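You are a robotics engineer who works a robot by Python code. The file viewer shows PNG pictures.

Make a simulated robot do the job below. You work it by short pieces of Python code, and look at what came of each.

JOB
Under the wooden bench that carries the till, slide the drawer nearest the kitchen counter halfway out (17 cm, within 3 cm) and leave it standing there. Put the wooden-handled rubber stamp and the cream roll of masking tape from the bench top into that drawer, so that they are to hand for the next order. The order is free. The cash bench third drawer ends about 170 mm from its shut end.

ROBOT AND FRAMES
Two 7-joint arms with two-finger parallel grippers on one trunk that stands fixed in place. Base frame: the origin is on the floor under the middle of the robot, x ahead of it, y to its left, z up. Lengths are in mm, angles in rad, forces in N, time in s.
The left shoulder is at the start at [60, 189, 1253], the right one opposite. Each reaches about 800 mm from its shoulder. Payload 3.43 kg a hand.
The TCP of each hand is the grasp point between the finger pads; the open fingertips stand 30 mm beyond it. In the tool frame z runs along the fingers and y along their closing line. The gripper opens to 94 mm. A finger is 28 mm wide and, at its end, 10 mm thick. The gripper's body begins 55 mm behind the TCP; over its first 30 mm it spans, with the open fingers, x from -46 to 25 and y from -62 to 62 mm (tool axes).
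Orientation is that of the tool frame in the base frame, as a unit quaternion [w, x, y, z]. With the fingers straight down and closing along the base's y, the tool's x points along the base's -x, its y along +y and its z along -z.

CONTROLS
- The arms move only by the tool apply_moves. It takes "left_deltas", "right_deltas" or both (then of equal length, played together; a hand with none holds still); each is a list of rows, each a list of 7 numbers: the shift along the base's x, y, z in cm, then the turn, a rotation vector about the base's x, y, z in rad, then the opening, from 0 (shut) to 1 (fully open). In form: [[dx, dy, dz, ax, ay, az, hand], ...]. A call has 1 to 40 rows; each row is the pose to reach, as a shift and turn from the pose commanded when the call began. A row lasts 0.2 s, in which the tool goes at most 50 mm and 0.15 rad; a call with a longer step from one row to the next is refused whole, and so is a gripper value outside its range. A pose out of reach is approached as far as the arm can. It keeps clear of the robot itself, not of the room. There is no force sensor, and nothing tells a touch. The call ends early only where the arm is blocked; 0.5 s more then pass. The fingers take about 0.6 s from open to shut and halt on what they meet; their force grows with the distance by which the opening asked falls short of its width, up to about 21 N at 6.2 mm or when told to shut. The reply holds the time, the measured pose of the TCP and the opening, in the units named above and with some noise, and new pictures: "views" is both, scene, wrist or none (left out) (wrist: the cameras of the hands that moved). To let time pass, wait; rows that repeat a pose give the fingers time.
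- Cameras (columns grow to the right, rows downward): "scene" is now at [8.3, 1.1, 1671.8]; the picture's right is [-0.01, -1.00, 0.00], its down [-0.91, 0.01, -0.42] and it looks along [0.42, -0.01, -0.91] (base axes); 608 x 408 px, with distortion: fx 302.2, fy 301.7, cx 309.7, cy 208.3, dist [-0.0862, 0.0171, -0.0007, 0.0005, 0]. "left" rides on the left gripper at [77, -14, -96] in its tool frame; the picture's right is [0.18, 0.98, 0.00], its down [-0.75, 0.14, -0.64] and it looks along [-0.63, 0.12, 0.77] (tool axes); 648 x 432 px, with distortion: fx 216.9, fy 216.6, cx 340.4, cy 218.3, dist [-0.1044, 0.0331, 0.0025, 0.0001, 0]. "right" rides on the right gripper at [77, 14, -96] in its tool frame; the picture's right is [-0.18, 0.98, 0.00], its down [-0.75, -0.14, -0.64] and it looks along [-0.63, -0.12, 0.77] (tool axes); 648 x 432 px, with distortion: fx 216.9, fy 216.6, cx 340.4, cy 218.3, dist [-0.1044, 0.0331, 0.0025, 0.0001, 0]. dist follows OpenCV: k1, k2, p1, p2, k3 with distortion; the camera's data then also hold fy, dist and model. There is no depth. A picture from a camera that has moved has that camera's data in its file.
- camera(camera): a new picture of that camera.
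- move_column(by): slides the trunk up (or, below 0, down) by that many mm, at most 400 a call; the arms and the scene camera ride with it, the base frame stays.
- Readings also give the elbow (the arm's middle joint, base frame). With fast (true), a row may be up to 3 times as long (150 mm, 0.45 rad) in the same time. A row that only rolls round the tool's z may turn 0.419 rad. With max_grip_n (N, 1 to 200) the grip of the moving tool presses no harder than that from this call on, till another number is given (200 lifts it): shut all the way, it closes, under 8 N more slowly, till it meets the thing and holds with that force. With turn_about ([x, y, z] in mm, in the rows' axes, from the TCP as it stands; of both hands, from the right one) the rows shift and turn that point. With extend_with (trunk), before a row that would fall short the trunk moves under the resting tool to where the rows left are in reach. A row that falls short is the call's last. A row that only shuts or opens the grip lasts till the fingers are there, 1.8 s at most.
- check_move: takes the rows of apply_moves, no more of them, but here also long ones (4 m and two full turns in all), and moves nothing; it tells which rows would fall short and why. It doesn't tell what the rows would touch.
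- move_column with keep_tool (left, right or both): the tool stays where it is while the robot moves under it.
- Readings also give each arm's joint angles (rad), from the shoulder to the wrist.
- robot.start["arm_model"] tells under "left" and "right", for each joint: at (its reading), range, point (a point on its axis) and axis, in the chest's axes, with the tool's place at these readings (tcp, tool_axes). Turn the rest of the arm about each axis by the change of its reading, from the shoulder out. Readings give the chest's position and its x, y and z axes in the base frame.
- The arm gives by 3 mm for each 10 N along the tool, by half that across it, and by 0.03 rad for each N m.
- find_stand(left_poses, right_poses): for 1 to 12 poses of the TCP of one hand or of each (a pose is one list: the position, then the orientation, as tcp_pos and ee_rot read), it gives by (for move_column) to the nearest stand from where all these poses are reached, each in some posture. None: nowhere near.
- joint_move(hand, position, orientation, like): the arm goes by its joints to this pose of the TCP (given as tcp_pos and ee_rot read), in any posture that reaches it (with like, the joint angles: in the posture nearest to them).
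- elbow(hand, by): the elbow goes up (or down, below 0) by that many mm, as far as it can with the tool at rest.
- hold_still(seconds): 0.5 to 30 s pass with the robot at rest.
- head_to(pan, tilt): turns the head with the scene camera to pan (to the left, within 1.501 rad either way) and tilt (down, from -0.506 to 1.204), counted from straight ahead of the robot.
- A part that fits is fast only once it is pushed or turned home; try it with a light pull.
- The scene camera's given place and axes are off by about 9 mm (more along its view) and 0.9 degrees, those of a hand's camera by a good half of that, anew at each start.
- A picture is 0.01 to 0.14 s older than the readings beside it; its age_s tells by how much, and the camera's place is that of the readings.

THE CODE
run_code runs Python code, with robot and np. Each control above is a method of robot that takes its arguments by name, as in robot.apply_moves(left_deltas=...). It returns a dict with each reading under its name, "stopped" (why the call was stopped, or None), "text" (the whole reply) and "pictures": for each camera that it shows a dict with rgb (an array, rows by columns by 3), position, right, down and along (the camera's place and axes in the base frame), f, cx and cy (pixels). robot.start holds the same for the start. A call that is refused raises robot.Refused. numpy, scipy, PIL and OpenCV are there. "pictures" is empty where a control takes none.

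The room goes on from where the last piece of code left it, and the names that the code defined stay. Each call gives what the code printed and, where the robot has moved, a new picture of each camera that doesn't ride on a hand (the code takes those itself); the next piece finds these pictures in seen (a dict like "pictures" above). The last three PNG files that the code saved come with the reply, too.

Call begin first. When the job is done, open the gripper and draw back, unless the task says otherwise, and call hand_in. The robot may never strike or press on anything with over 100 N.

Request:
begin()

```text
The code runs in /workdir/runs/start0.
t: 0.0
left_tcp_pos: [331.7, 348.3, 1013.4]
left_ee_rot: [-0.001, 0.0, 1.0, -0.001]
left_grip_width: 94.2
left_joint angles: [0.527, 0.22, 0.799, 1.773, 0.0, 0.351, -0.527]
left_elbow: [223.4, 284.7, 1461.9]
right_tcp_pos: [412.4, 27.5, 1057.6]
right_ee_rot: [-0.001, 0.0, 1.0, -0.001]
right_grip_width: 94.1
right_joint angles: [-0.552, 0.442, 0.541, 1.499, 0.0, 0.66, 0.552]
right_elbow: [246.0, -72.1, 1456.4]
trunk travel left (down, up): [-825.0, 165.0]
chest position: [1.1, 0.9, 1252.1]
chest axes: [[1.0, 0.0, -0.0014], [0.0, 1.0, -0.0011], [0.0014, 0.0011, 1.0]]
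head pan, tilt: [-0.012, 1.136]
at 0 s; pictures: scene
```

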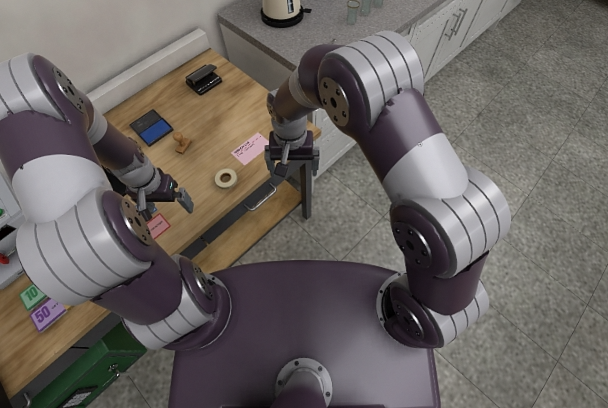

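```python
import cv2, json
from PIL import Image
print({k:(v if k not in('pictures',) else list(v)) for k,v in robot.start.items()})
def save(p,name,s=2):
    Image.fromarray(p['rgb']).resize((p['rgb'].shape[1]*s,p['rgb'].shape[0]*s),Image.LANCZOS).save(name)
P={}
for c in ['scene','left','right']:
    r=robot.camera(camera=c)
    P[c]=r['pictures'][c]
    print({k:v for k,v in P[c].items() if k!='rgb'})
    save(P[c],c+'.png')
```

```text
{'stopped': None, 'text': 't: 0.0\nleft_tcp_pos: [331.7, 348.3, 1013.4]\nleft_ee_rot: [-0.001, 0.0, 1.0, -0.001]\nleft_grip_width: 94.2\nleft_joint angles: [0.527, 0.22, 0.799, 1.773, 0.0, 0.351, -0.527]\nleft_elbow: [223.4, 284.7, 1461.9]\nright_tcp_pos: [412.4, 27.5, 1057.6]\nright_ee_rot: [-0.001, 0.0, 1.0, -0.001]\nright_grip_width: 94.1\nright_joint angles: [-0.552, 0.442, 0.541, 1.499, 0.0, 0.66, 0.552]\nright_elbow: [246.0, -72.1, 1456.4]\ntrunk travel left (down, up): [-825.0, 165.0]\nchest position: [1.1, 0.9, 1252.1]\nchest axes: [[1.0, 0.0, -0.0014], [0.0, 1.0, -0.0011], [0.0014, 0.0011, 1.0]]\nhead pan, tilt: [-0.012, 1.136]', 't': 0.0, 'left_tcp_pos': [331.7, 348.3, 1013.4], 'left_ee_rot': [-0.001, 0.0, 1.0, -0.001], 'left_grip_width': 94.2, 'left_joint angles': [0.527, 0.22, 0.799, 1.773, 0.0, 0.351, -0.527], 'left_elbow': [223.4, 284.7, 1461.9], 'right_tcp_pos': [412.4, 27.5, 1057.6], 'right_ee_rot': [-0.001, 0.0, 1.0, -0.001], 'right_grip_width': 94.1, 'right_joint angles': [-0.552, 0.442, 0.541, 1.499, 0.0, 0.66, 0.552], 'right_elbow': [246.0, -72.1, 1456.4], 'trunk travel left (down, up)': [-825.0, 165.0], 'chest position': [1.1, 0.9, 1252.1], 'chest axes': [[1.0, 0.0, -0.0014], [0.0, 1.0, -0.0011], [0.0014, 0.0011, 1.0]], 'head pan, tilt': [-0.012, 1.136], 'pictures': ['scene', 'right', 'left'], 'arm_model': {'left':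 {'at': [0.52657, 0.21921, 0.79884, 1.77256, 0.00017, 0.35064, -0.52674], 'range': [[-2.25147, 2.25147], [-0.31416, 2.70526], [-0.45379, 1.65806], [0.03491, 2.56563], [-2.86234, 2.86234], [-2.00713, 0.95993], [-3.00197, 3.00197]], 'point': [[58.4, 187.6, -99.3], [58.3, 187.4, 0.7], [87.9, 204.6, 155.7], [220.4, 281.6, 209.8], [274.4, 313.0, 140.6], [329.3, 345.0, -32.0], [329.4, 345.1, -102.0]], 'axis': [[-0.0014, -0.0011, 1.0], [-0.5025, 0.8646, 0.0003], [-0.5025, 0.8646, 0.0003], [-0.5025, 0.8646, 0.0003], [-0.2985, -0.1738, 0.9384], [-0.5026, 0.8645, 0.0002], [-0.0018, -0.0013, 1.0]], 'slides': [False, False, False, False, False, False, False], 'tcp': [329.6, 345.2, -237.0], 'tool_axes': [[-1.0, 0.0001, -0.0018], [0.0001, 1.0, 0.0013], [0.0018, 0.0013, -1.0]]}, 'right': {'at': [-0.55083, 0.44104, 0.5414, 1.49924, -0.00017, 0.65956, 0.55083], 'range': [[-2.25147, 2.25147], [-0.31416, 2.70526], [-0.45379, 1.65806], [0.03491, 2.56563], [-2.86234, 2.86234], [-2.00713, 0.95993], [-3.00197, 3.00197]], 'point': [[58.4, -190.1, -99.7], [58.3, -190.2, 0.3], [115.8, -154.9, 144.0], [244.7, -75.8, 203.5], [313.3, -33.6, 156.5], [409.6, 25.6, 11.4], [409.7, 25.6, -58.6]], 'axis': [[0.0014, 0.0011, -1.0], [-0.5233, 0.8521, 0.0002], [-0.5233, 0.8521, 0.0002], [-0.5233, 0.8521, 0.0002], [0.5236, 0.3217, -0.7889], [-0.5235, 0.852, 0.0001], [0.0018, 0.0012, -1.0]], 'slides': [False, False, False, False, False, False, False], 'tcp': [410.0, 25.8, -193.6], 'tool_axes': [[-1.0, -0.0001, -0.0018], [-0.0001, 1.0, 0.0012], [0.0018, 0.0012, -1.0]]}}}
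{'position': array([8.3000e+00, 1.1000e+00, 1.6718e+03]), 'right': array([-0.0121, -0.9999,  0.0011]), 'down': array([-0.9072,  0.0105, -0.4205]), 'along': array([ 0.4204, -0.0061, -0.9073]), 'f': 302.2, 'cx': 309.7, 'cy': 208.3, 'fy': 301.7, 'dist': array([-0.0862,  0.0171, -0.0007,  0.0005,  0.    ]), 'model': 'radial', 'age_s': 0.043}
{'position': array([ 255.7,  333.2, 1109.9]), 'right': array([-1.845e-01,  9.828e-01, -9.000e-04]), 'down': array([0.7541, 0.1422, 0.6413]), 'along': array([ 0.6304,  0.1176, -0.7674]), 'f': 216.9, 'cx': 340.4, 'cy': 218.3, 'fy': 216.6, 'dist': array([-1.044e-01,  3.310e-02,  2.500e-03,  1.000e-04,  0.000e+00]), 'model': 'radial', 'age_s': 0.033}
{'position': array([ 336.3,   42. , 1154.3]), 'right': array([ 0.184 ,  0.9829, -0.001 ]), 'down': array([ 0.7548, -0.1407,  0.6406]), 'along': array([ 0.6295, -0.1186, -0.7679]), 'f': 216.9, 'cx': 340.4, 'cy': 218.3, 'fy': 216.6, 'dist': array([-1.044e-01,  3.310e-02,  2.500e-03,  1.000e-04,  0.000e+00]), 'model': 'radial', 'age_s': 0.051}
at 0 s; pictures: scene.png, left.png, right.png
```

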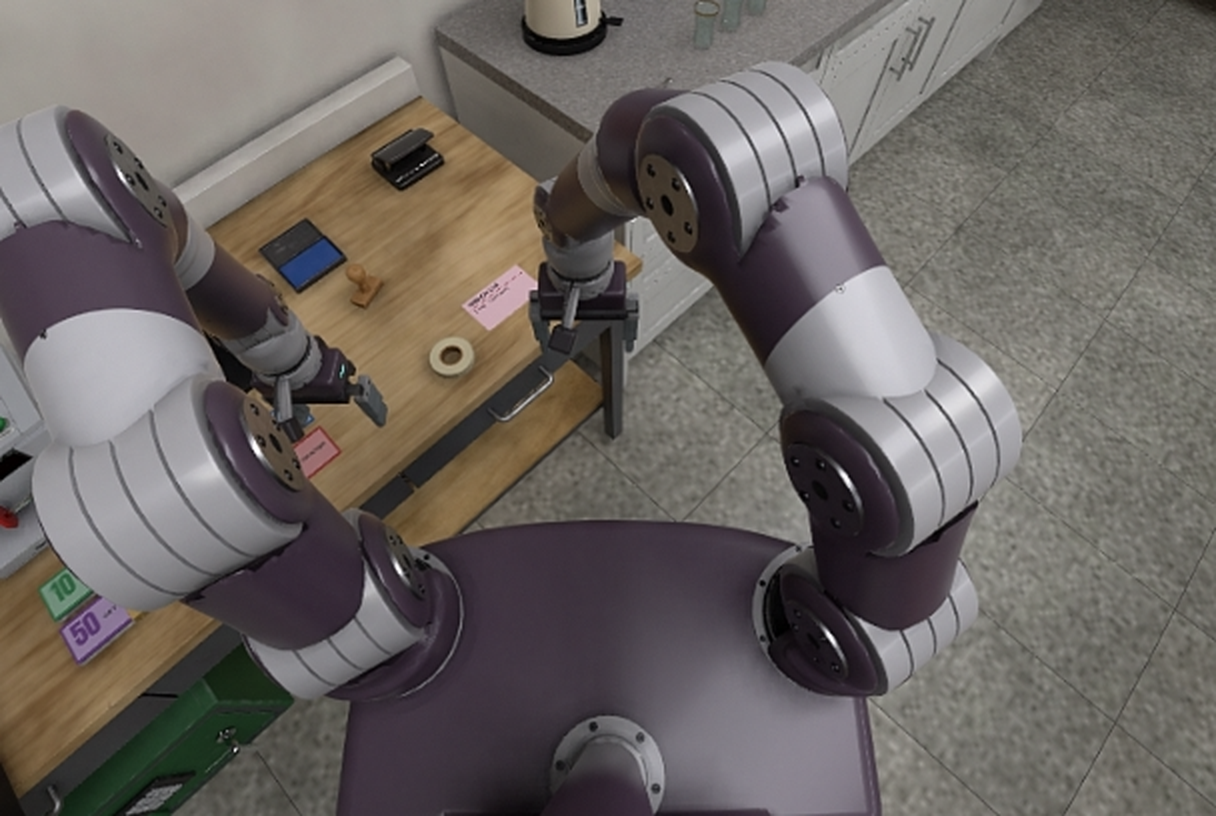

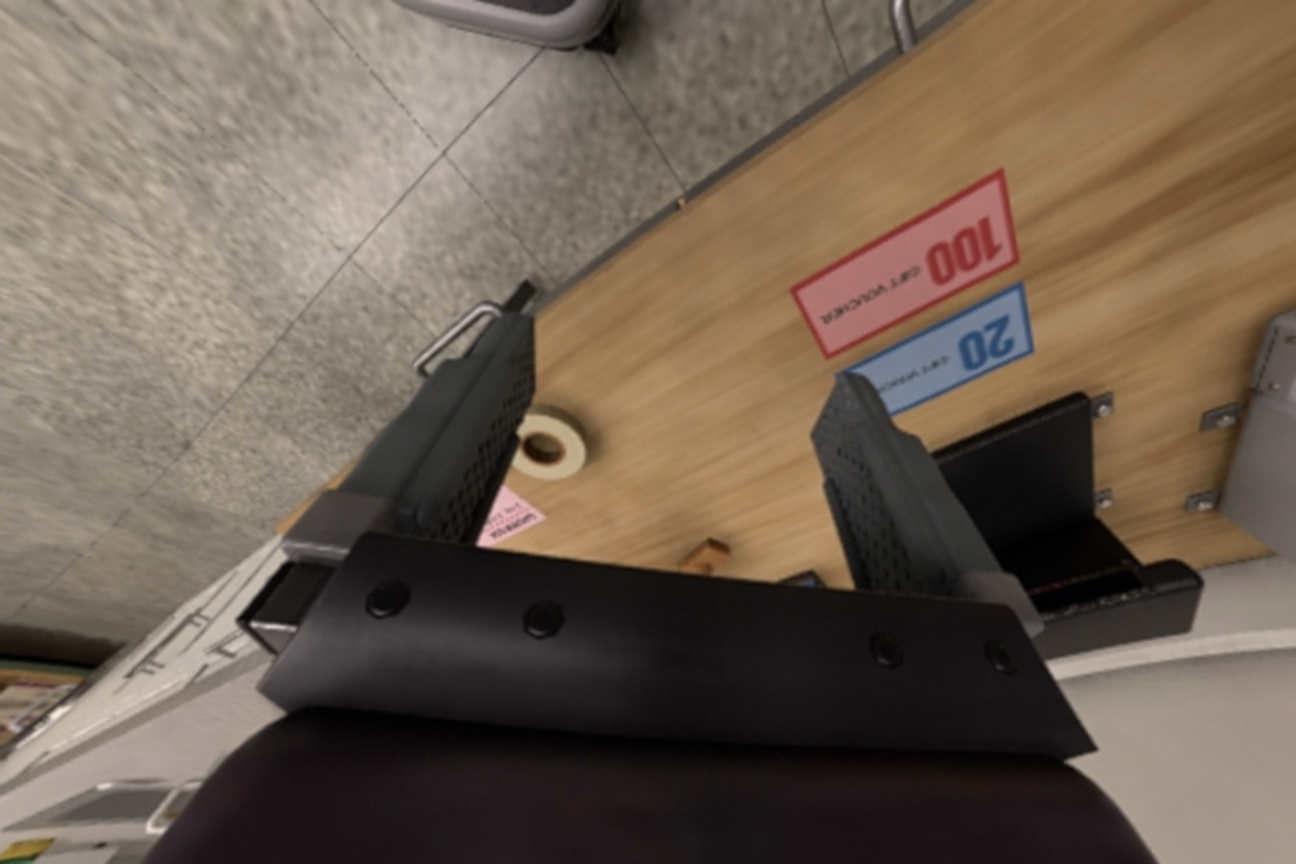

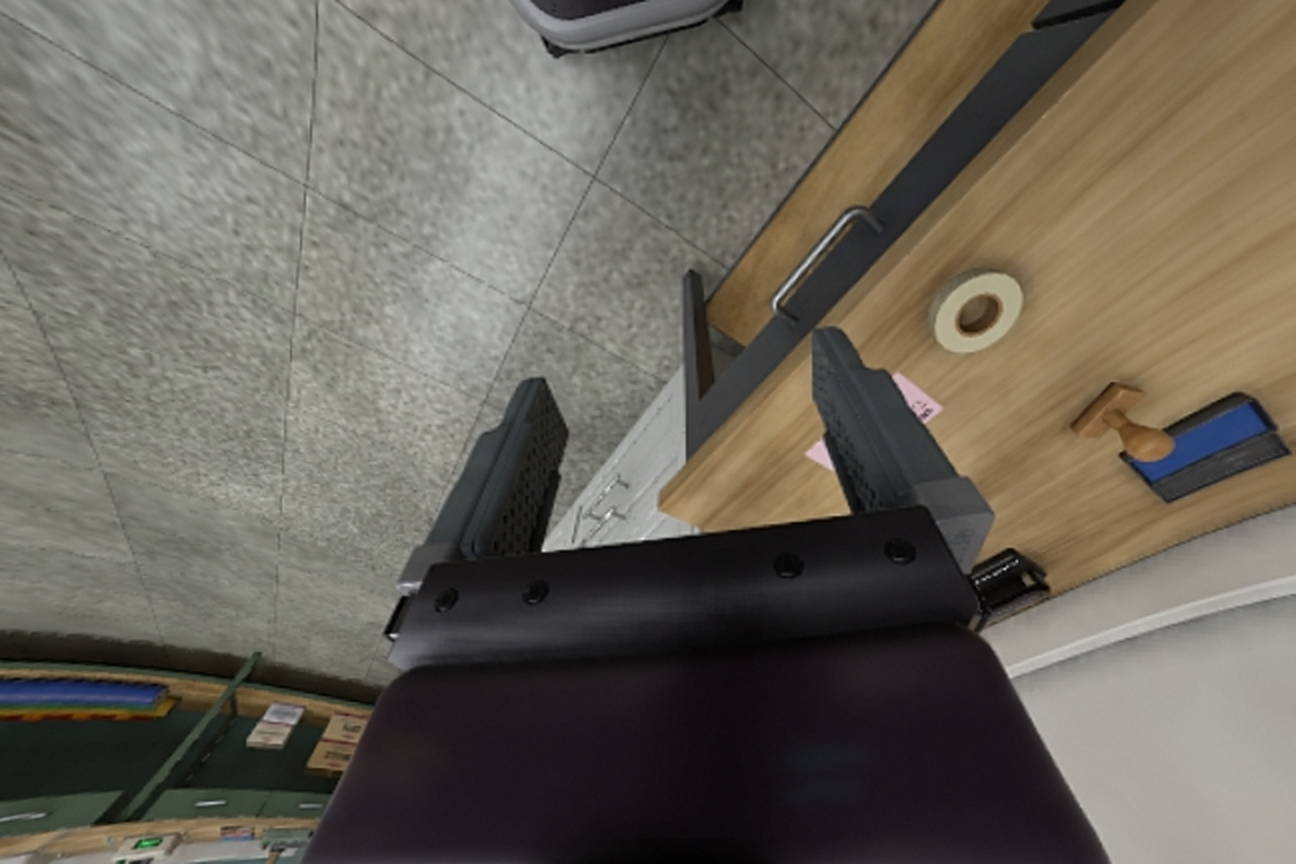

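```python
from scipy.spatial.transform import Rotation as Rot
def KD(p):
    return np.array([[p['f'],0,p['cx']],[0,p['fy'],p['cy']],[0,0,1.]]),np.array(p['dist'],float)
def ray(p,u,v,s=2):
    u=(u+.5)/s-.5; v=(v+.5)/s-.5
    K,D=KD(p)
    n=cv2.undistortPointsIter(np.array([[[u,v]]],float),K,D,None,None,(3,100,1e-9))[0,0]
    d=n[0]*np.array(p['right'])+n[1]*np.array(p['down'])+np.array(p['along'])
    return np.array(p['position'],float),d/np.linalg.norm(d)
def proj(p,X,s=2):
    K,D=KD(p)
    R=np.array([p['right'],p['down'],p['along']])
    Xc=(np.atleast_2d(X)-p['position'])@R.T
    uv=cv2.projectPoints(Xc.astype(float),np.zeros(3),np.zeros(3),K,D)[0][:,0]
    return (uv+.5)*s-.5
def tri(*rays):
    A=np.zeros((3,3));b=np.zeros(3)
    for o,d in rays:
        M=np.eye(3)-np.outer(d,d);A+=M;b+=M@o
    X=np.linalg.solve(A,b)
    return X.round(1),[round(float(np.linalg.norm(np.cross(X-o,d))),1) for o,d in rays]
def onz(p,u,v,z,s=2):
    o,d=ray(p,u,v,s);return (o+d*(z-o[2])/d[2]).round(1)
S,L,R_=P['scene'],P['left'],P['right']
print('tape',tri(ray(S,451,356),ray(L,541,446),ray(R_,979,314)))
print('stamp knob',tri(ray(S,356,272),ray(R_,1153,445)))
print('handle a',tri(ray(S,502,419),ray(L,487,306),ray(R_,857,212)))
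print('handle b',tri(ray(S,551,380),ray(L,418,366),ray(R_,776,303)))
print('corner',tri(ray(S,641,262),ray(L,277,530),ray(R_,660,508)))
print('pink corner',tri(ray(S,462,307),ray(L,546,519),ray(R_,942,408)))
```

```text
tape (array([514.4, 261.5, 830.8]), [7.7, 3.0, 5.4])
stamp knob (array([662.6, 440.6, 863.5]), [2.2, 2.2])
handle a (array([443.2, 188.3, 735.2]), [8.5, 3.2, 7.0])
handle b (array([518.8, 109.2, 736.4]), [6.9, 0.8, 6.4])
corner (array([701.2, -47.4, 828.9]), [2.8, 2.3, 3.8])
pink corner (array([622.5, 258.7, 818.1]), [8.3, 6.3, 7.4])
at 0 s; pictures: none, as the robot has not moved
```

```python
for n,p,pts in [('S',S,[(641,262),(540,343),(365,497),(210,622),(20,796)]),('R',R_,[(660,508),(810,345),(1000,148),(1140,10)]),('L',L,[(540,315),(700,205),(980,5)])]:
    print(n,[onz(p,u,v,820) for u,v in pts])
r=robot.head_to(pan=0.8,tilt=0.9); S2=r['pictures']['scene']; save(S2,'s2.png')
r=robot.head_to(pan=0.2,tilt=0.85); S3=r['pictures']['scene']; save(S3,'s3.png')
```

```text
S [array([706.3, -45.7, 820. ]), array([539.6, 125.7, 820. ]), array([276.1, 376.1, 820. ]), array([ 92.5, 573.4, 820. ]), array([-133.4,  783.4,  820. ])]
R [array([711.6, -53.8, 820. ]), array([528.7, 118.6, 820. ]), array([397.5, 250.1, 820. ]), array([344.8, 305.5, 820. ])]
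L [array([400.2, 257. , 820. ]), array([308.4, 354.5, 820. ]), array([189.6, 471.6, 820. ])]
at 3 s; pictures: scene, s2.png, s3.png
```

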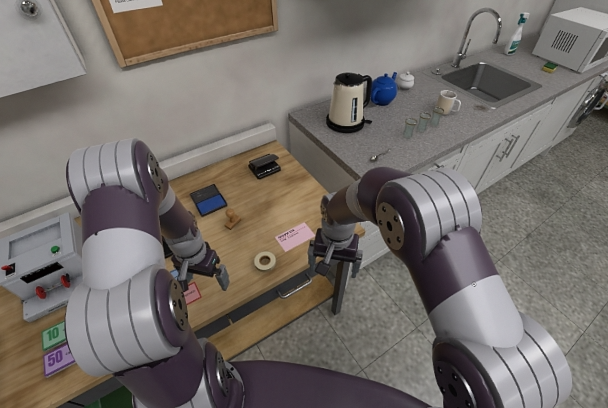

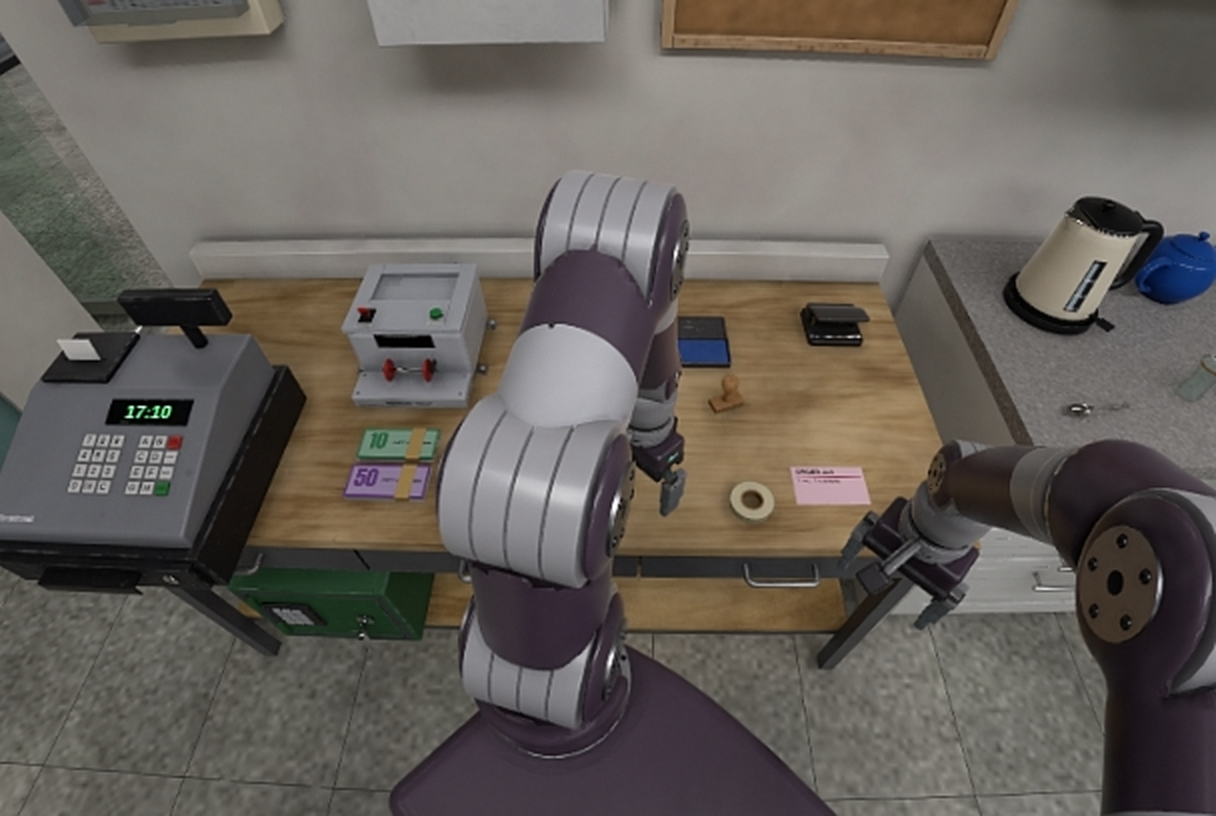

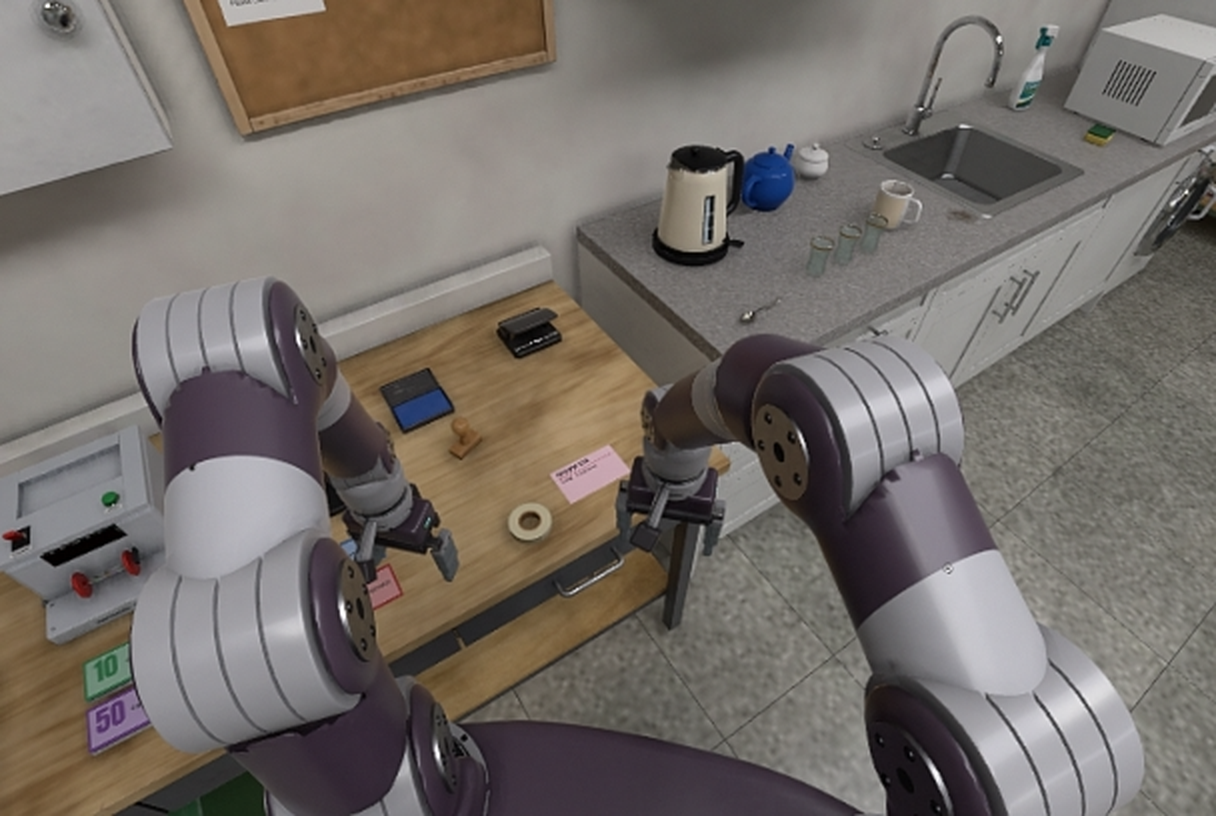

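```python
E=np.array([1,-1,0])/2**.5; N=np.array([1,1,0])/2**.5; Z=np.array([0,0,1.])
def W(a,b,z): return a*E+b*N+z*Z
def B(X): X=np.array(X); return np.array([X@E,X@N,X[2]]).round(1)
def q2R(q): return Rot.from_quat([q[1],q[2],q[3],q[0]])
def R2q(R): q=R.as_quat(); return [float(q[3]),float(q[0]),float(q[1]),float(q[2])]
def frame(z,y):
    z=np.array(z,float);z/=np.linalg.norm(z);y=np.array(y,float);y-=z*(y@z);y/=np.linalg.norm(y)
    return Rot.from_matrix(np.column_stack([np.cross(y,z),y,z]))
ST=dict(r)
GR={'left':1.,'right':1.}
def upd(r):
    ST.update({k:v for k,v in r.items() if k!='pictures'}); return r
def pose(h): return np.array(ST[h+'_tcp_pos']),q2R(ST[h+'_ee_rot'])
def rows_to(h,wps,step=30,rstep=0.12,g=None):
    p0,R0=pose(h); rows=[]; p,R=p0,R0
    g=GR[h] if g is None else g
    for (p1,R1) in wps:
        R1=R if R1 is None else R1; p1=np.array(p1,float)
        rv=(R1*R.inv()).as_rotvec()
        n=max(1,int(np.ceil(max(np.linalg.norm(p1-p)/step,np.linalg.norm(rv)/rstep))))
        for i in range(1,n+1):
            t=i/n
            rows.append([*((p+(p1-p)*t-p0)/10),*((Rot.from_rotvec(rv*t)*R*R0.inv()).as_rotvec()),g])
        p,R=p1,R1
    return [[float(x) for x in r] for r in rows]
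def show(h):
    p,R=pose(h); print(h,'xyz',p,'abz',B(p),'z',R.as_matrix()[:,2].round(3),'y',R.as_matrix()[:,1].round(3),'w',ST[h+'_grip_width'],'j',ST[h+'_joint angles'],'elb',ST[h+'_elbow'],'stopped',ST['stopped'])
def go(h,wps,step=30,rstep=0.12,g=None,**kw):
    rows=rows_to(h,wps,step,rstep,g)
    if g is not None: GR[h]=g
    r=upd(robot.apply_moves(**{h+'_deltas':rows},**kw)); show(h)
    if r['stopped']: print(r['text'])
    return r
def chk(h,wps,step=50,rstep=0.15):
    r=robot.check_move(**{h+'_deltas':rows_to(h,wps,step,rstep)}); print(r['text']); return r
def grip(h,g,n=3,**kw):
    GR[h]=g
    r=upd(robot.apply_moves(**{h+'_deltas':[[0,0,0,0,0,0,g]]*n},**kw)); show(h); return r
def pic(c,name=None,s=2):
    r=robot.camera(camera=c); p=r['pictures'][c]
    if name: save(p,name,s)
    return p
def hor(t,sgn):
    t=np.radians(t); return frame(N*np.cos(t)-Z*np.sin(t),sgn*Z)
for sgn in (1,-1):
  for t in (0,15,30):
    Rr=hor(t,sgn)
    ps=[[*map(float,W(235,b,735)),*R2q(Rr)] for b in (440,350,270,220)]
    print(sgn,t,robot.find_stand(right_poses=ps)['text'])
```

```text
1 0 by: -200.0
1 15 by: -200.0
1 30 by: -100.0
-1 0 by: -200.0
-1 15 by: -200.0
-1 30 by: -100.0
at 3 s; pictures: scene
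```

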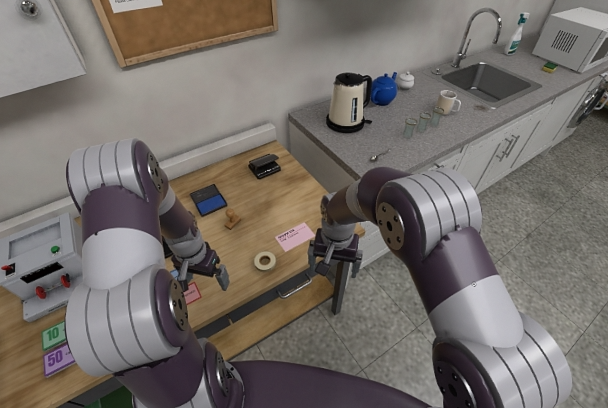

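```python
upd(robot.head_to(pan=0.35,tilt=1.1))
AM=robot.start['arm_model']
def fk(h,q):
    m=AM[h]; R=Rot.identity(); t=np.zeros(3); pts=[]
    for i in range(7):
        p=np.array(m['point'][i]);ax=np.array(m['axis'][i])
        pts.append(R.apply(p)+t)
        Ri=Rot.from_rotvec(ax/np.linalg.norm(ax)*(q[i]-m['at'][i]))
        t=R.apply(p-Ri.apply(p))+t; R=R*Ri
    return R.apply(m['tcp'])+t, R*Rot.from_matrix(np.array(m['tool_axes']).T), np.array(pts)
from scipy.optimize import least_squares
def ik(h,p,R,chestz,q0):
    lo,hi=np.array(AM[h]['range']).T
    def f(q):
        a,b,_=fk(h,q); return np.r_[(a+[1,1,chestz]-p),200*(b*R.inv()).as_rotvec(),0.5*(q-q0)]
    s=least_squares(f,np.clip(q0,lo+.01,hi-.01),bounds=(lo,hi)); return s.x.round(2),round(np.linalg.norm(s.fun[:6]),1)
for sgn in (1,-1):
    for t in (10,):
        chk('right',[(W(235,320,935),hor(t,sgn))])
        for cz in (1052,1000,950):
          for b in (440,270,220):
            print(sgn,t,cz,b,ik('right',W(235,b,735),hor(t,sgn),cz,np.array(ST['right_joint angles'])))
```

```text
right hand would fall short: row 9, 10, 11 (row 9: joint 3, 6 at its end (1 is at the shoulder); short by 7.0 mm and 0.087 rad; another posture of the arm reaches the last pose; with extend_with the robot looks for a place from which the rows are in reach)
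1 10 1052 440 (array([-0.61,  1.05,  0.93,  1.04, -0.18, -1.28,  1.59]), np.float64(0.0))
1 10 1052 270 (array([-0.43,  0.83,  1.38,  1.26, -0.35, -1.7 ,  1.46]), np.float64(0.0))
1 10 1052 220 (array([-0.29,  0.83,  1.46,  1.31, -0.5 , -1.8 ,  1.35]), np.float64(0.0))
1 10 1000 440 (array([-0.61,  0.83,  1.  ,  1.17, -0.18, -1.25,  1.6 ]), np.float64(0.0))
1 10 1000 270 (array([-0.43,  0.55,  1.44,  1.44, -0.35, -1.67,  1.47]), np.float64(0.0))
1 10 1000 220 (array([-0.29,  0.54,  1.52,  1.51, -0.5 , -1.77,  1.37]), np.float64(0.0))
1 10 950 440 (array([-0.61,  0.64,  1.02,  1.29, -0.19, -1.21,  1.61]), np.float64(0.0))
1 10 950 270 (array([-0.43,  0.3 ,  1.43,  1.64, -0.35, -1.61,  1.49]), np.float64(0.0))
1 10 950 220 (array([-0.29,  0.28,  1.51,  1.73, -0.49, -1.73,  1.39]), np.float64(0.0))
right hand would fall short: row 13, 14, 15, 16, 17 (row 13: joint 3, 6 at its end (1 is at the shoulder); short by 9.0 mm and 0.175 rad; another posture of the arm reaches the last pose; with extend_with the robot looks for a place from which the rows are in reach)
-1 10 1052 440 (array([-0.61,  1.01,  1.04,  0.94, -0.19, -1.25, -1.54]), np.float64(0.0))
-1 10 1052 270 (array([-0.43,  0.69,  1.62,  1.05, -0.35, -1.6 , -1.65]), np.float64(0.0))
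-1 10 1052 220 (array([-0.29,  0.71,  1.66,  1.14, -0.49, -1.72, -1.74]), np.float64(0.0))
-1 10 1000 440 (array([-0.61,  0.78,  1.11,  1.06, -0.19, -1.21, -1.54]), np.float64(0.0))
-1 10 1000 270 (array([-0.43,  0.39,  1.66,  1.27, -0.35, -1.57, -1.63]), np.float64(0.0))
-1 10 1000 220 (array([-0.29,  0.43,  1.66,  1.41, -0.49, -1.71, -1.74]), np.float64(0.0))
-1 10 950 440 (array([-0.61,  0.58,  1.15,  1.18, -0.19, -1.16, -1.53]), np.float64(0.0))
-1 10 950 270 (array([-0.43,  0.11,  1.66,  1.49, -0.35, -1.5 , -1.61]), np.float64(0.0))
-1 10 950 220 (array([-0.29,  0.13,  1.66,  1.64, -0.49, -1.65, -1.71]), np.float64(0.0))
at 4 s; pictures: scene
```

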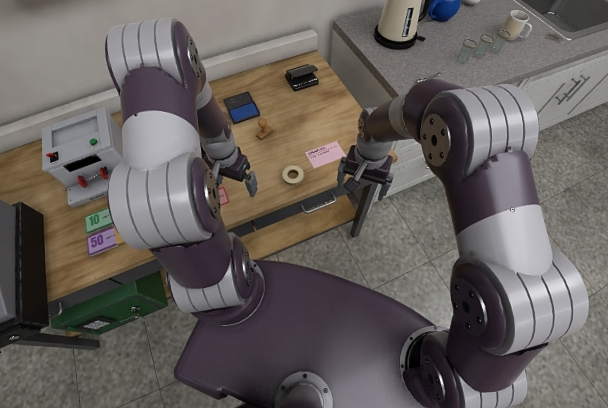

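```python
r=upd(robot.move_column(by=-200,keep_tool='left')); print(r['text'])
for sgn in (1,-1):
    chk('right',[(W(235,320,735),hor(10,sgn))])
```

```text
t: 8.5
left_tcp_pos: [332.9, 347.5, 1014.5]
left_ee_rot: [-0.001, 0.0, 1.0, -0.001]
left_grip_width: 94.2
left_joint angles: [0.527, -0.155, 0.578, 1.752, 0.0, 0.967, -0.527]
left_elbow: [122.4, 227.9, 1344.7]
right_tcp_pos: [413.3, 27.8, 858.4]
right_ee_rot: [-0.001, 0.0, 1.0, -0.001]
right_grip_width: 94.1
right_joint angles: [-0.55, 0.424, 0.604, 1.45, 0.0, 0.667, 0.552]
right_elbow: [244.8, -76.2, 1255.8]
trunk travel left (down, up): [-625.0, 365.0]
chest position: [1.4, 0.9, 1057.2]
chest axes: [[1.0, 0.0, -0.001], [0.0, 1.0, -0.001], [0.001, 0.001, 1.0]]
head pan, tilt: [0.351, 1.101]
right hand would fall short: row 9, 10, 11 (row 9: joint 3, 6 at its end (1 is at the shoulder); short by 8.0 mm and 0.087 rad; another posture of the arm reaches the last pose; with extend_with the robot looks for a place from which the rows are in reach)
right hand would fall short: row 13, 14, 15, 16, 17 (row 13: joint 3, 6 at its end (1 is at the shoulder); short by 10.0 mm and 0.192 rad; another posture of the arm reaches the last pose; with extend_with the robot looks for a place from which the rows are in reach)
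at 9 s; pictures: scene
```

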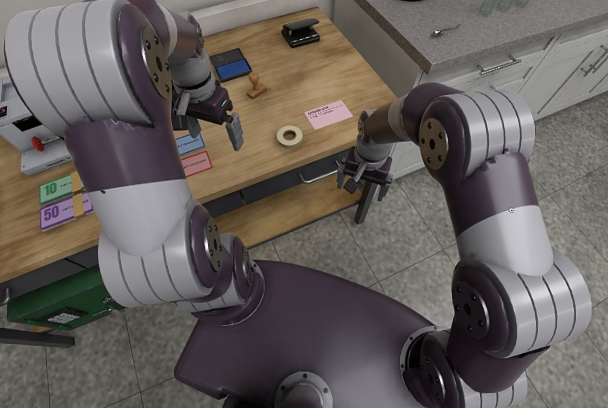

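```python
p,R=pose('right')
az=np.arctan2(p[1]+189,p[0]-60); ax=np.array([-np.sin(az),np.cos(az),0])
R1=Rot.from_rotvec(-ax*np.radians(65))*R
wps=[(np.array([p[0],p[1],770]),R1),(W(235,320,735),hor(10,1))]
chk('right',wps,40,0.13)
print(len(rows_to('right',wps)))
```

```text
every row is in reach
19
at 9 s; pictures: scene
```

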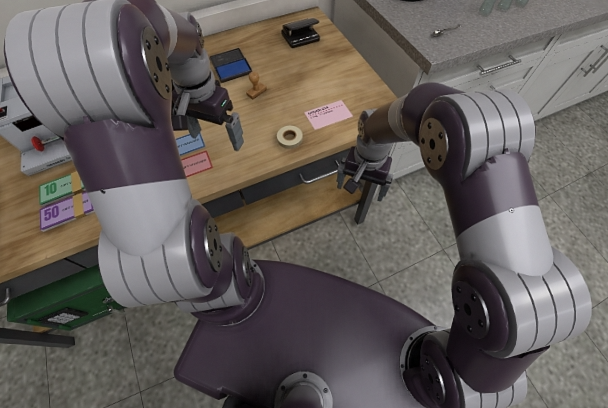

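```python
go('right',wps)
A1=pic('right','a1.png'); A1s=pic('scene','a1s.png')
```

```text
right xyz [392.   60.3 733.1] abz [234.5 319.8 733.1] z [ 0.699  0.694 -0.172] y [0.124 0.119 0.985] w 94.1 j [-0.51, 0.902, 1.264, 1.182, -0.269, -1.599, 1.518] elb [268.1, -74.5, 1041.7] stopped None
at 13 s; pictures: scene, a1.png, a1s.png
```

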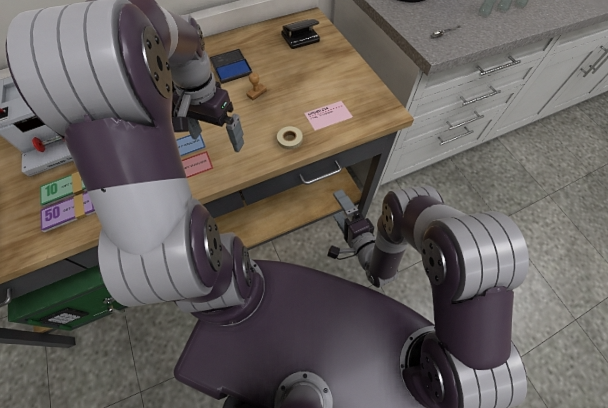

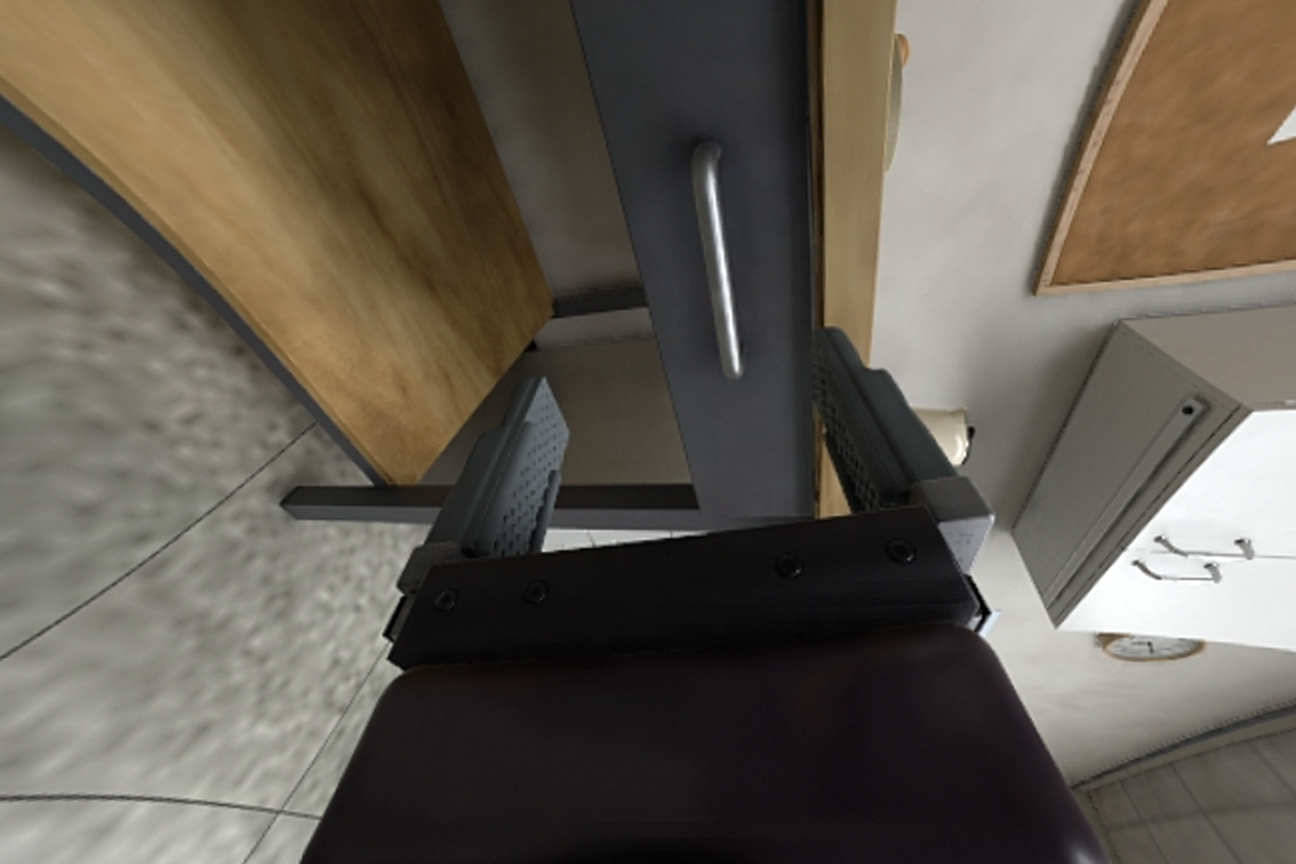

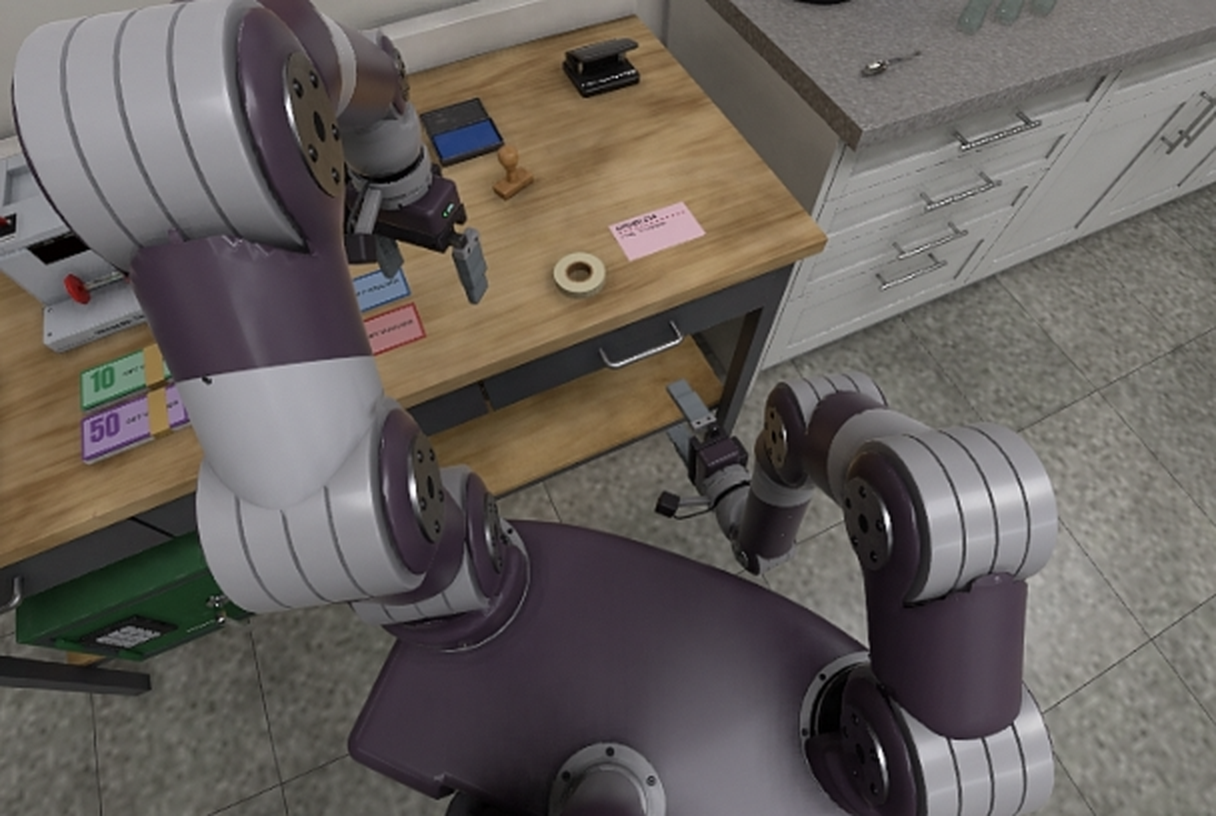

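```python
def T(*a):
    X,e=tri(*a); return B(X),e
print('bend L',T(ray(A1,703,158),ray(R_,856,213)),T(ray(A1,703,158),ray(R_,856,213),ray(L,487,307),ray(A1s,612,364)))
print('bend R',T(ray(A1,732,372),ray(R_,776,303)),T(ray(A1,732,372),ray(R_,776,303),ray(L,419,365),ray(A1s,679,339)))
print('foot L',T(ray(A1,712,152),ray(R_,880,229)))
print('foot R',T(ray(A1,737,350),ray(R_,794,321)))
def plane(p,a,b):
    o,d1=ray(p,*a);_,d2=ray(p,*b);n=np.cross(d1,d2);n/=np.linalg.norm(n);return n,n@o
def line(*pl):
    Nn=np.array([x[0] for x in pl]);c=np.array([x[1] for x in pl])
    d=np.linalg.svd(Nn)[2][-1]; d*=np.sign(d@E)
    X=np.linalg.lstsq(np.vstack([Nn,E]),np.r_[c,235],rcond=None)[0]
    return B(X),np.degrees(np.arctan2(d[1],d[0])).round(2),d[2].round(3)
print('top edge',line(plane(A1,(896,10),(871,350)),plane(R_,(662,508),(1148,5))))
print('top edge S',[B(onz(A1s,u,v,820)) for u,v in [(826,240),(600,320),(400,393),(10,553)]])
def crop(p,box,name,k=4):
    x0,y0,x1,y1=[int(v/2) for v in box]
    Image.fromarray(p['rgb'][y0:y1,x0:x1]).resize(((x1-x0)*2*k,(y1-y0)*2*k),Image.BICUBIC).save(name)
crop(R_,(640,0,1200,520),'c1.png',2)
crop(A1s,(460,120,860,440),'c2.png',3)
```

```text
bend L (array([185.8, 447.4, 731.1]), [2.3, 2.3]) (array([182.1, 447.2, 731.5]), [1.4, 6.1, 3.4, 9.5])
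bend R (array([297.3, 445.5, 730.6]), [0.0, 0.0]) (array([292. , 445.2, 731.2]), [4.3, 5.1, 1.8, 10.2])
foot L (array([184.6, 475.6, 732.1]), [0.1, 0.1])
foot R (array([300.3, 474.7, 731.2]), [1.0, 1.0])
top edge (array([235. , 467.7, 813. ]), np.float64(-44.41), np.float64(0.002))
top edge S [array([526.3, 464.1, 820. ]), array([165.5, 470.1, 820. ]), array([-110.6,  474.8,  820. ]), array([-608. ,  466.5,  820. ])]
at 13 s; pictures: c1.png, c2.png
```

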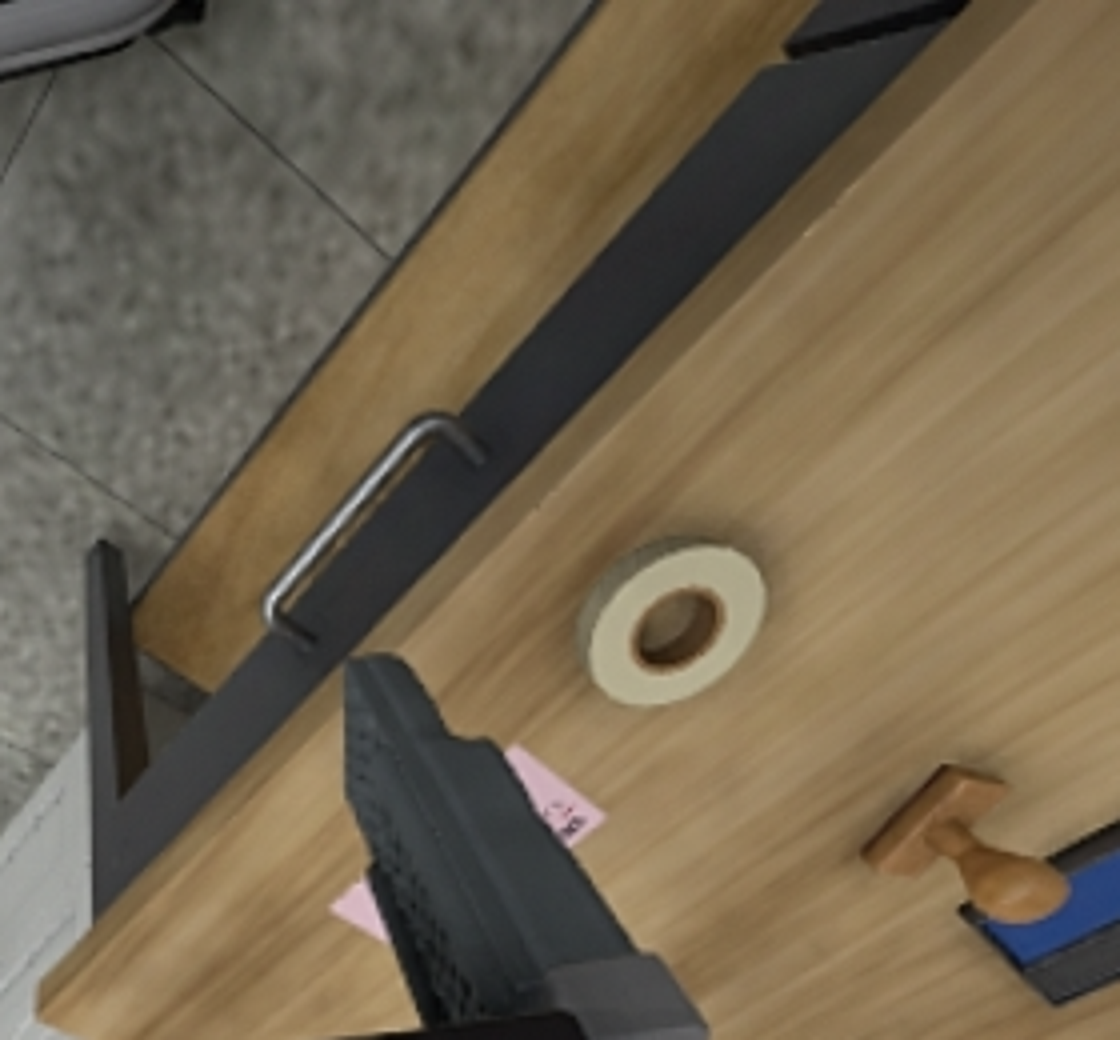

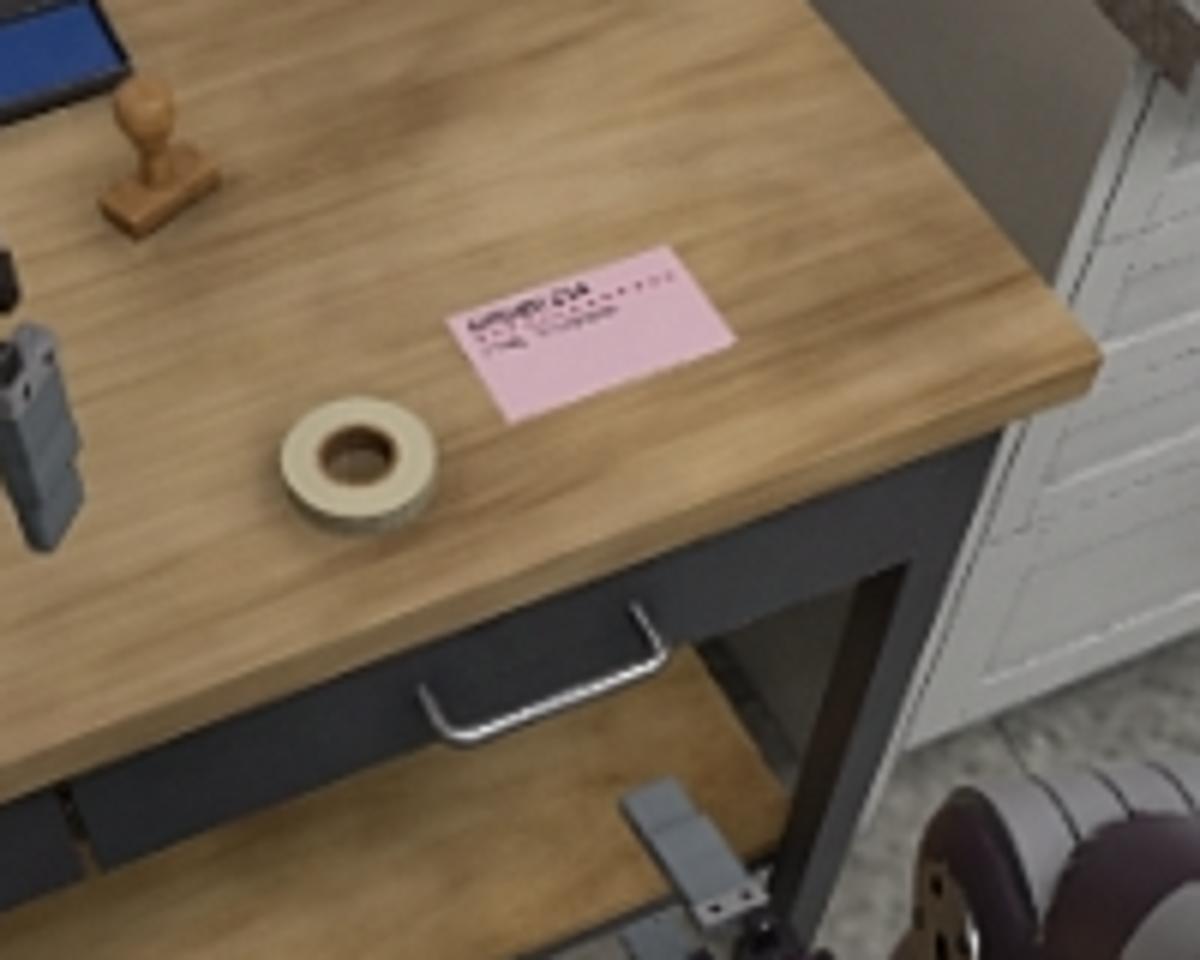

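```python
go('right',[(W(241,390,733),hor(8,1))],step=20,g=0.45)
A2=pic('right','a2.png'); A2l=pic('left','a2l.png')
print(proj(A2,[W(185,447,731),W(297,445,731),W(185,476,731),W(300,475,731)]))
```

```text
right xyz [445.9 105.4 734.2] abz [240.8 389.8 734.2] z [ 0.703  0.698 -0.14 ] y [0.099 0.099 0.99 ] w 42.0 j [-0.557, 1.0, 1.114, 1.038, -0.225, -1.442, 1.567] elb [270.1, -57.2, 1035.8] stopped None
[[664.5008611  178.3272429 ]
 [713.18541881 444.0598077 ]
 [677.73718835 164.11471248]
 [718.75760583 409.9158936 ]]
at 15 s; pictures: scene, a2.png, a2l.png
```

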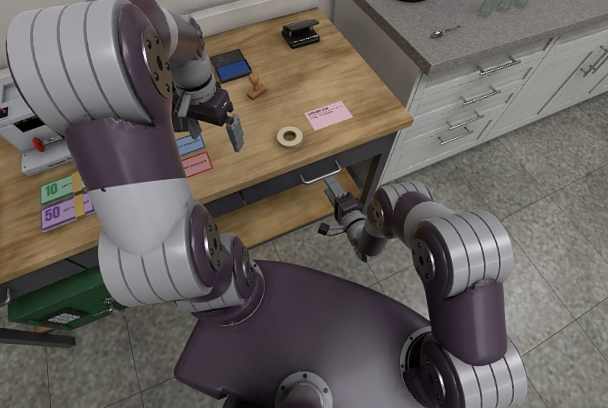

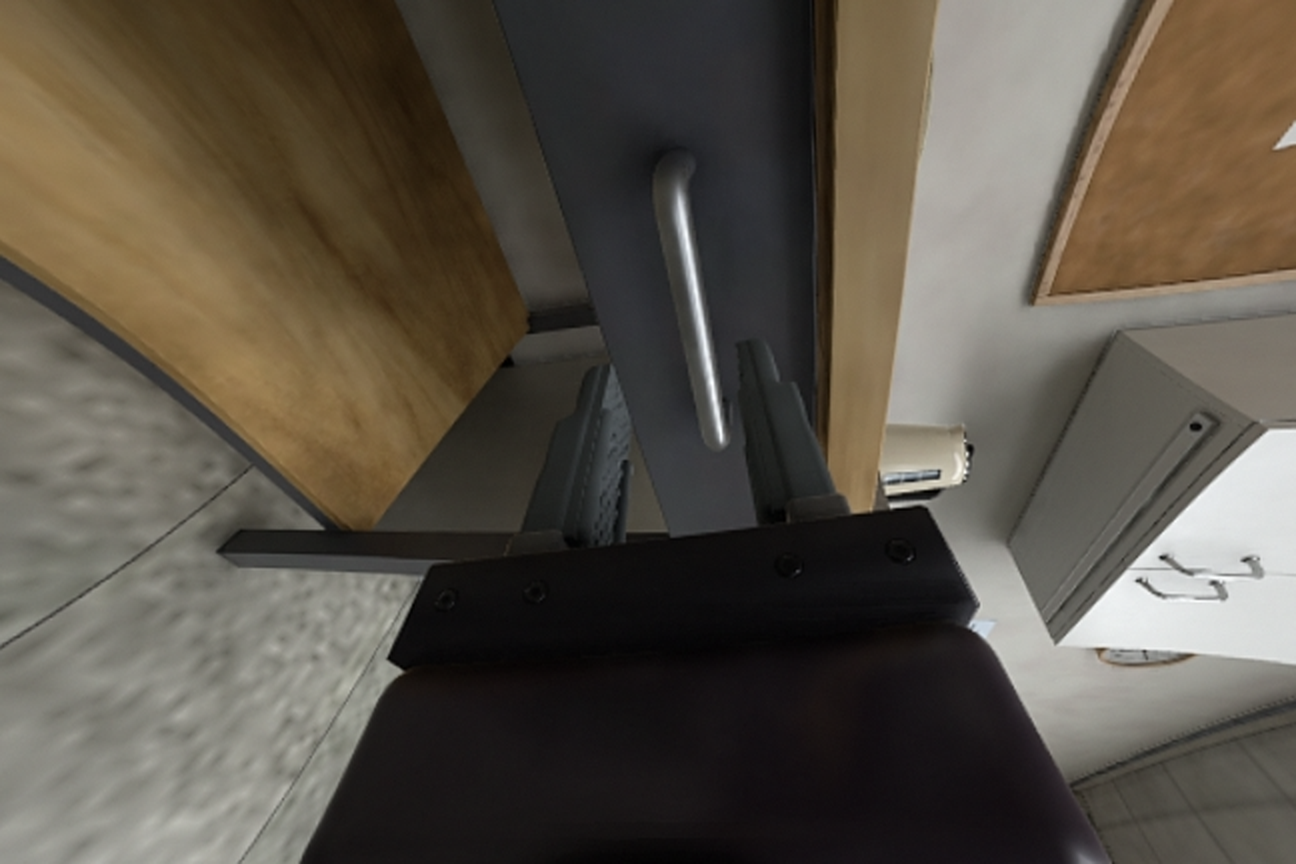

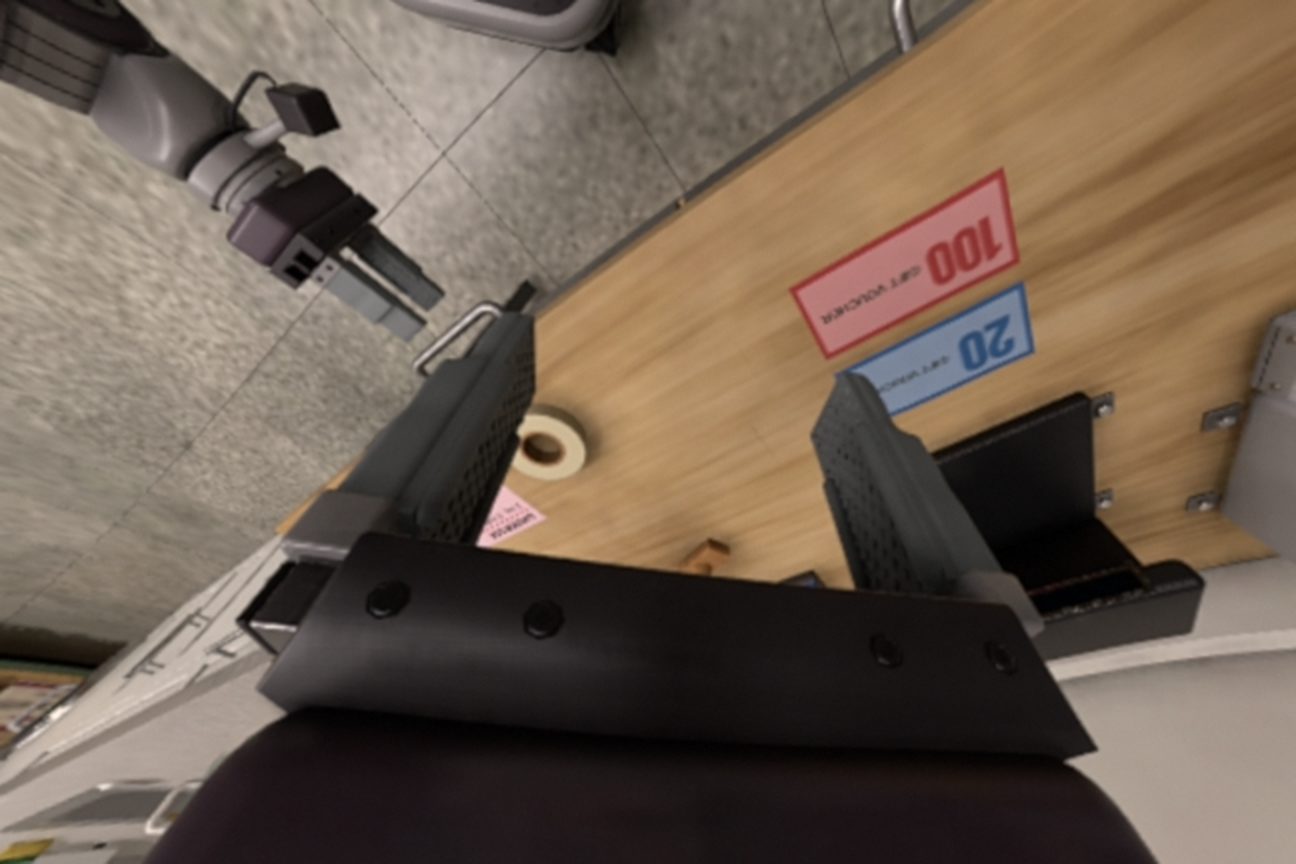

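```python
go('right',[(W(241,433,732.5),hor(8,1))],step=12)
A3=pic('right','a3.png'); A3l=pic('left'); crop(A3l,(300,160,620,420),'c1.png',3)
```

```text
right xyz [476.6 134.2 733.7] abz [242.1 431.9 733.7] z [ 0.696  0.704 -0.139] y [0.098 0.098 0.99 ] w 42.0 j [-0.576, 1.079, 1.007, 0.944, -0.222, -1.323, 1.595] elb [279.3, -48.8, 1028.4] stopped None
at 16 s; pictures: scene, a3.png, c1.png
```

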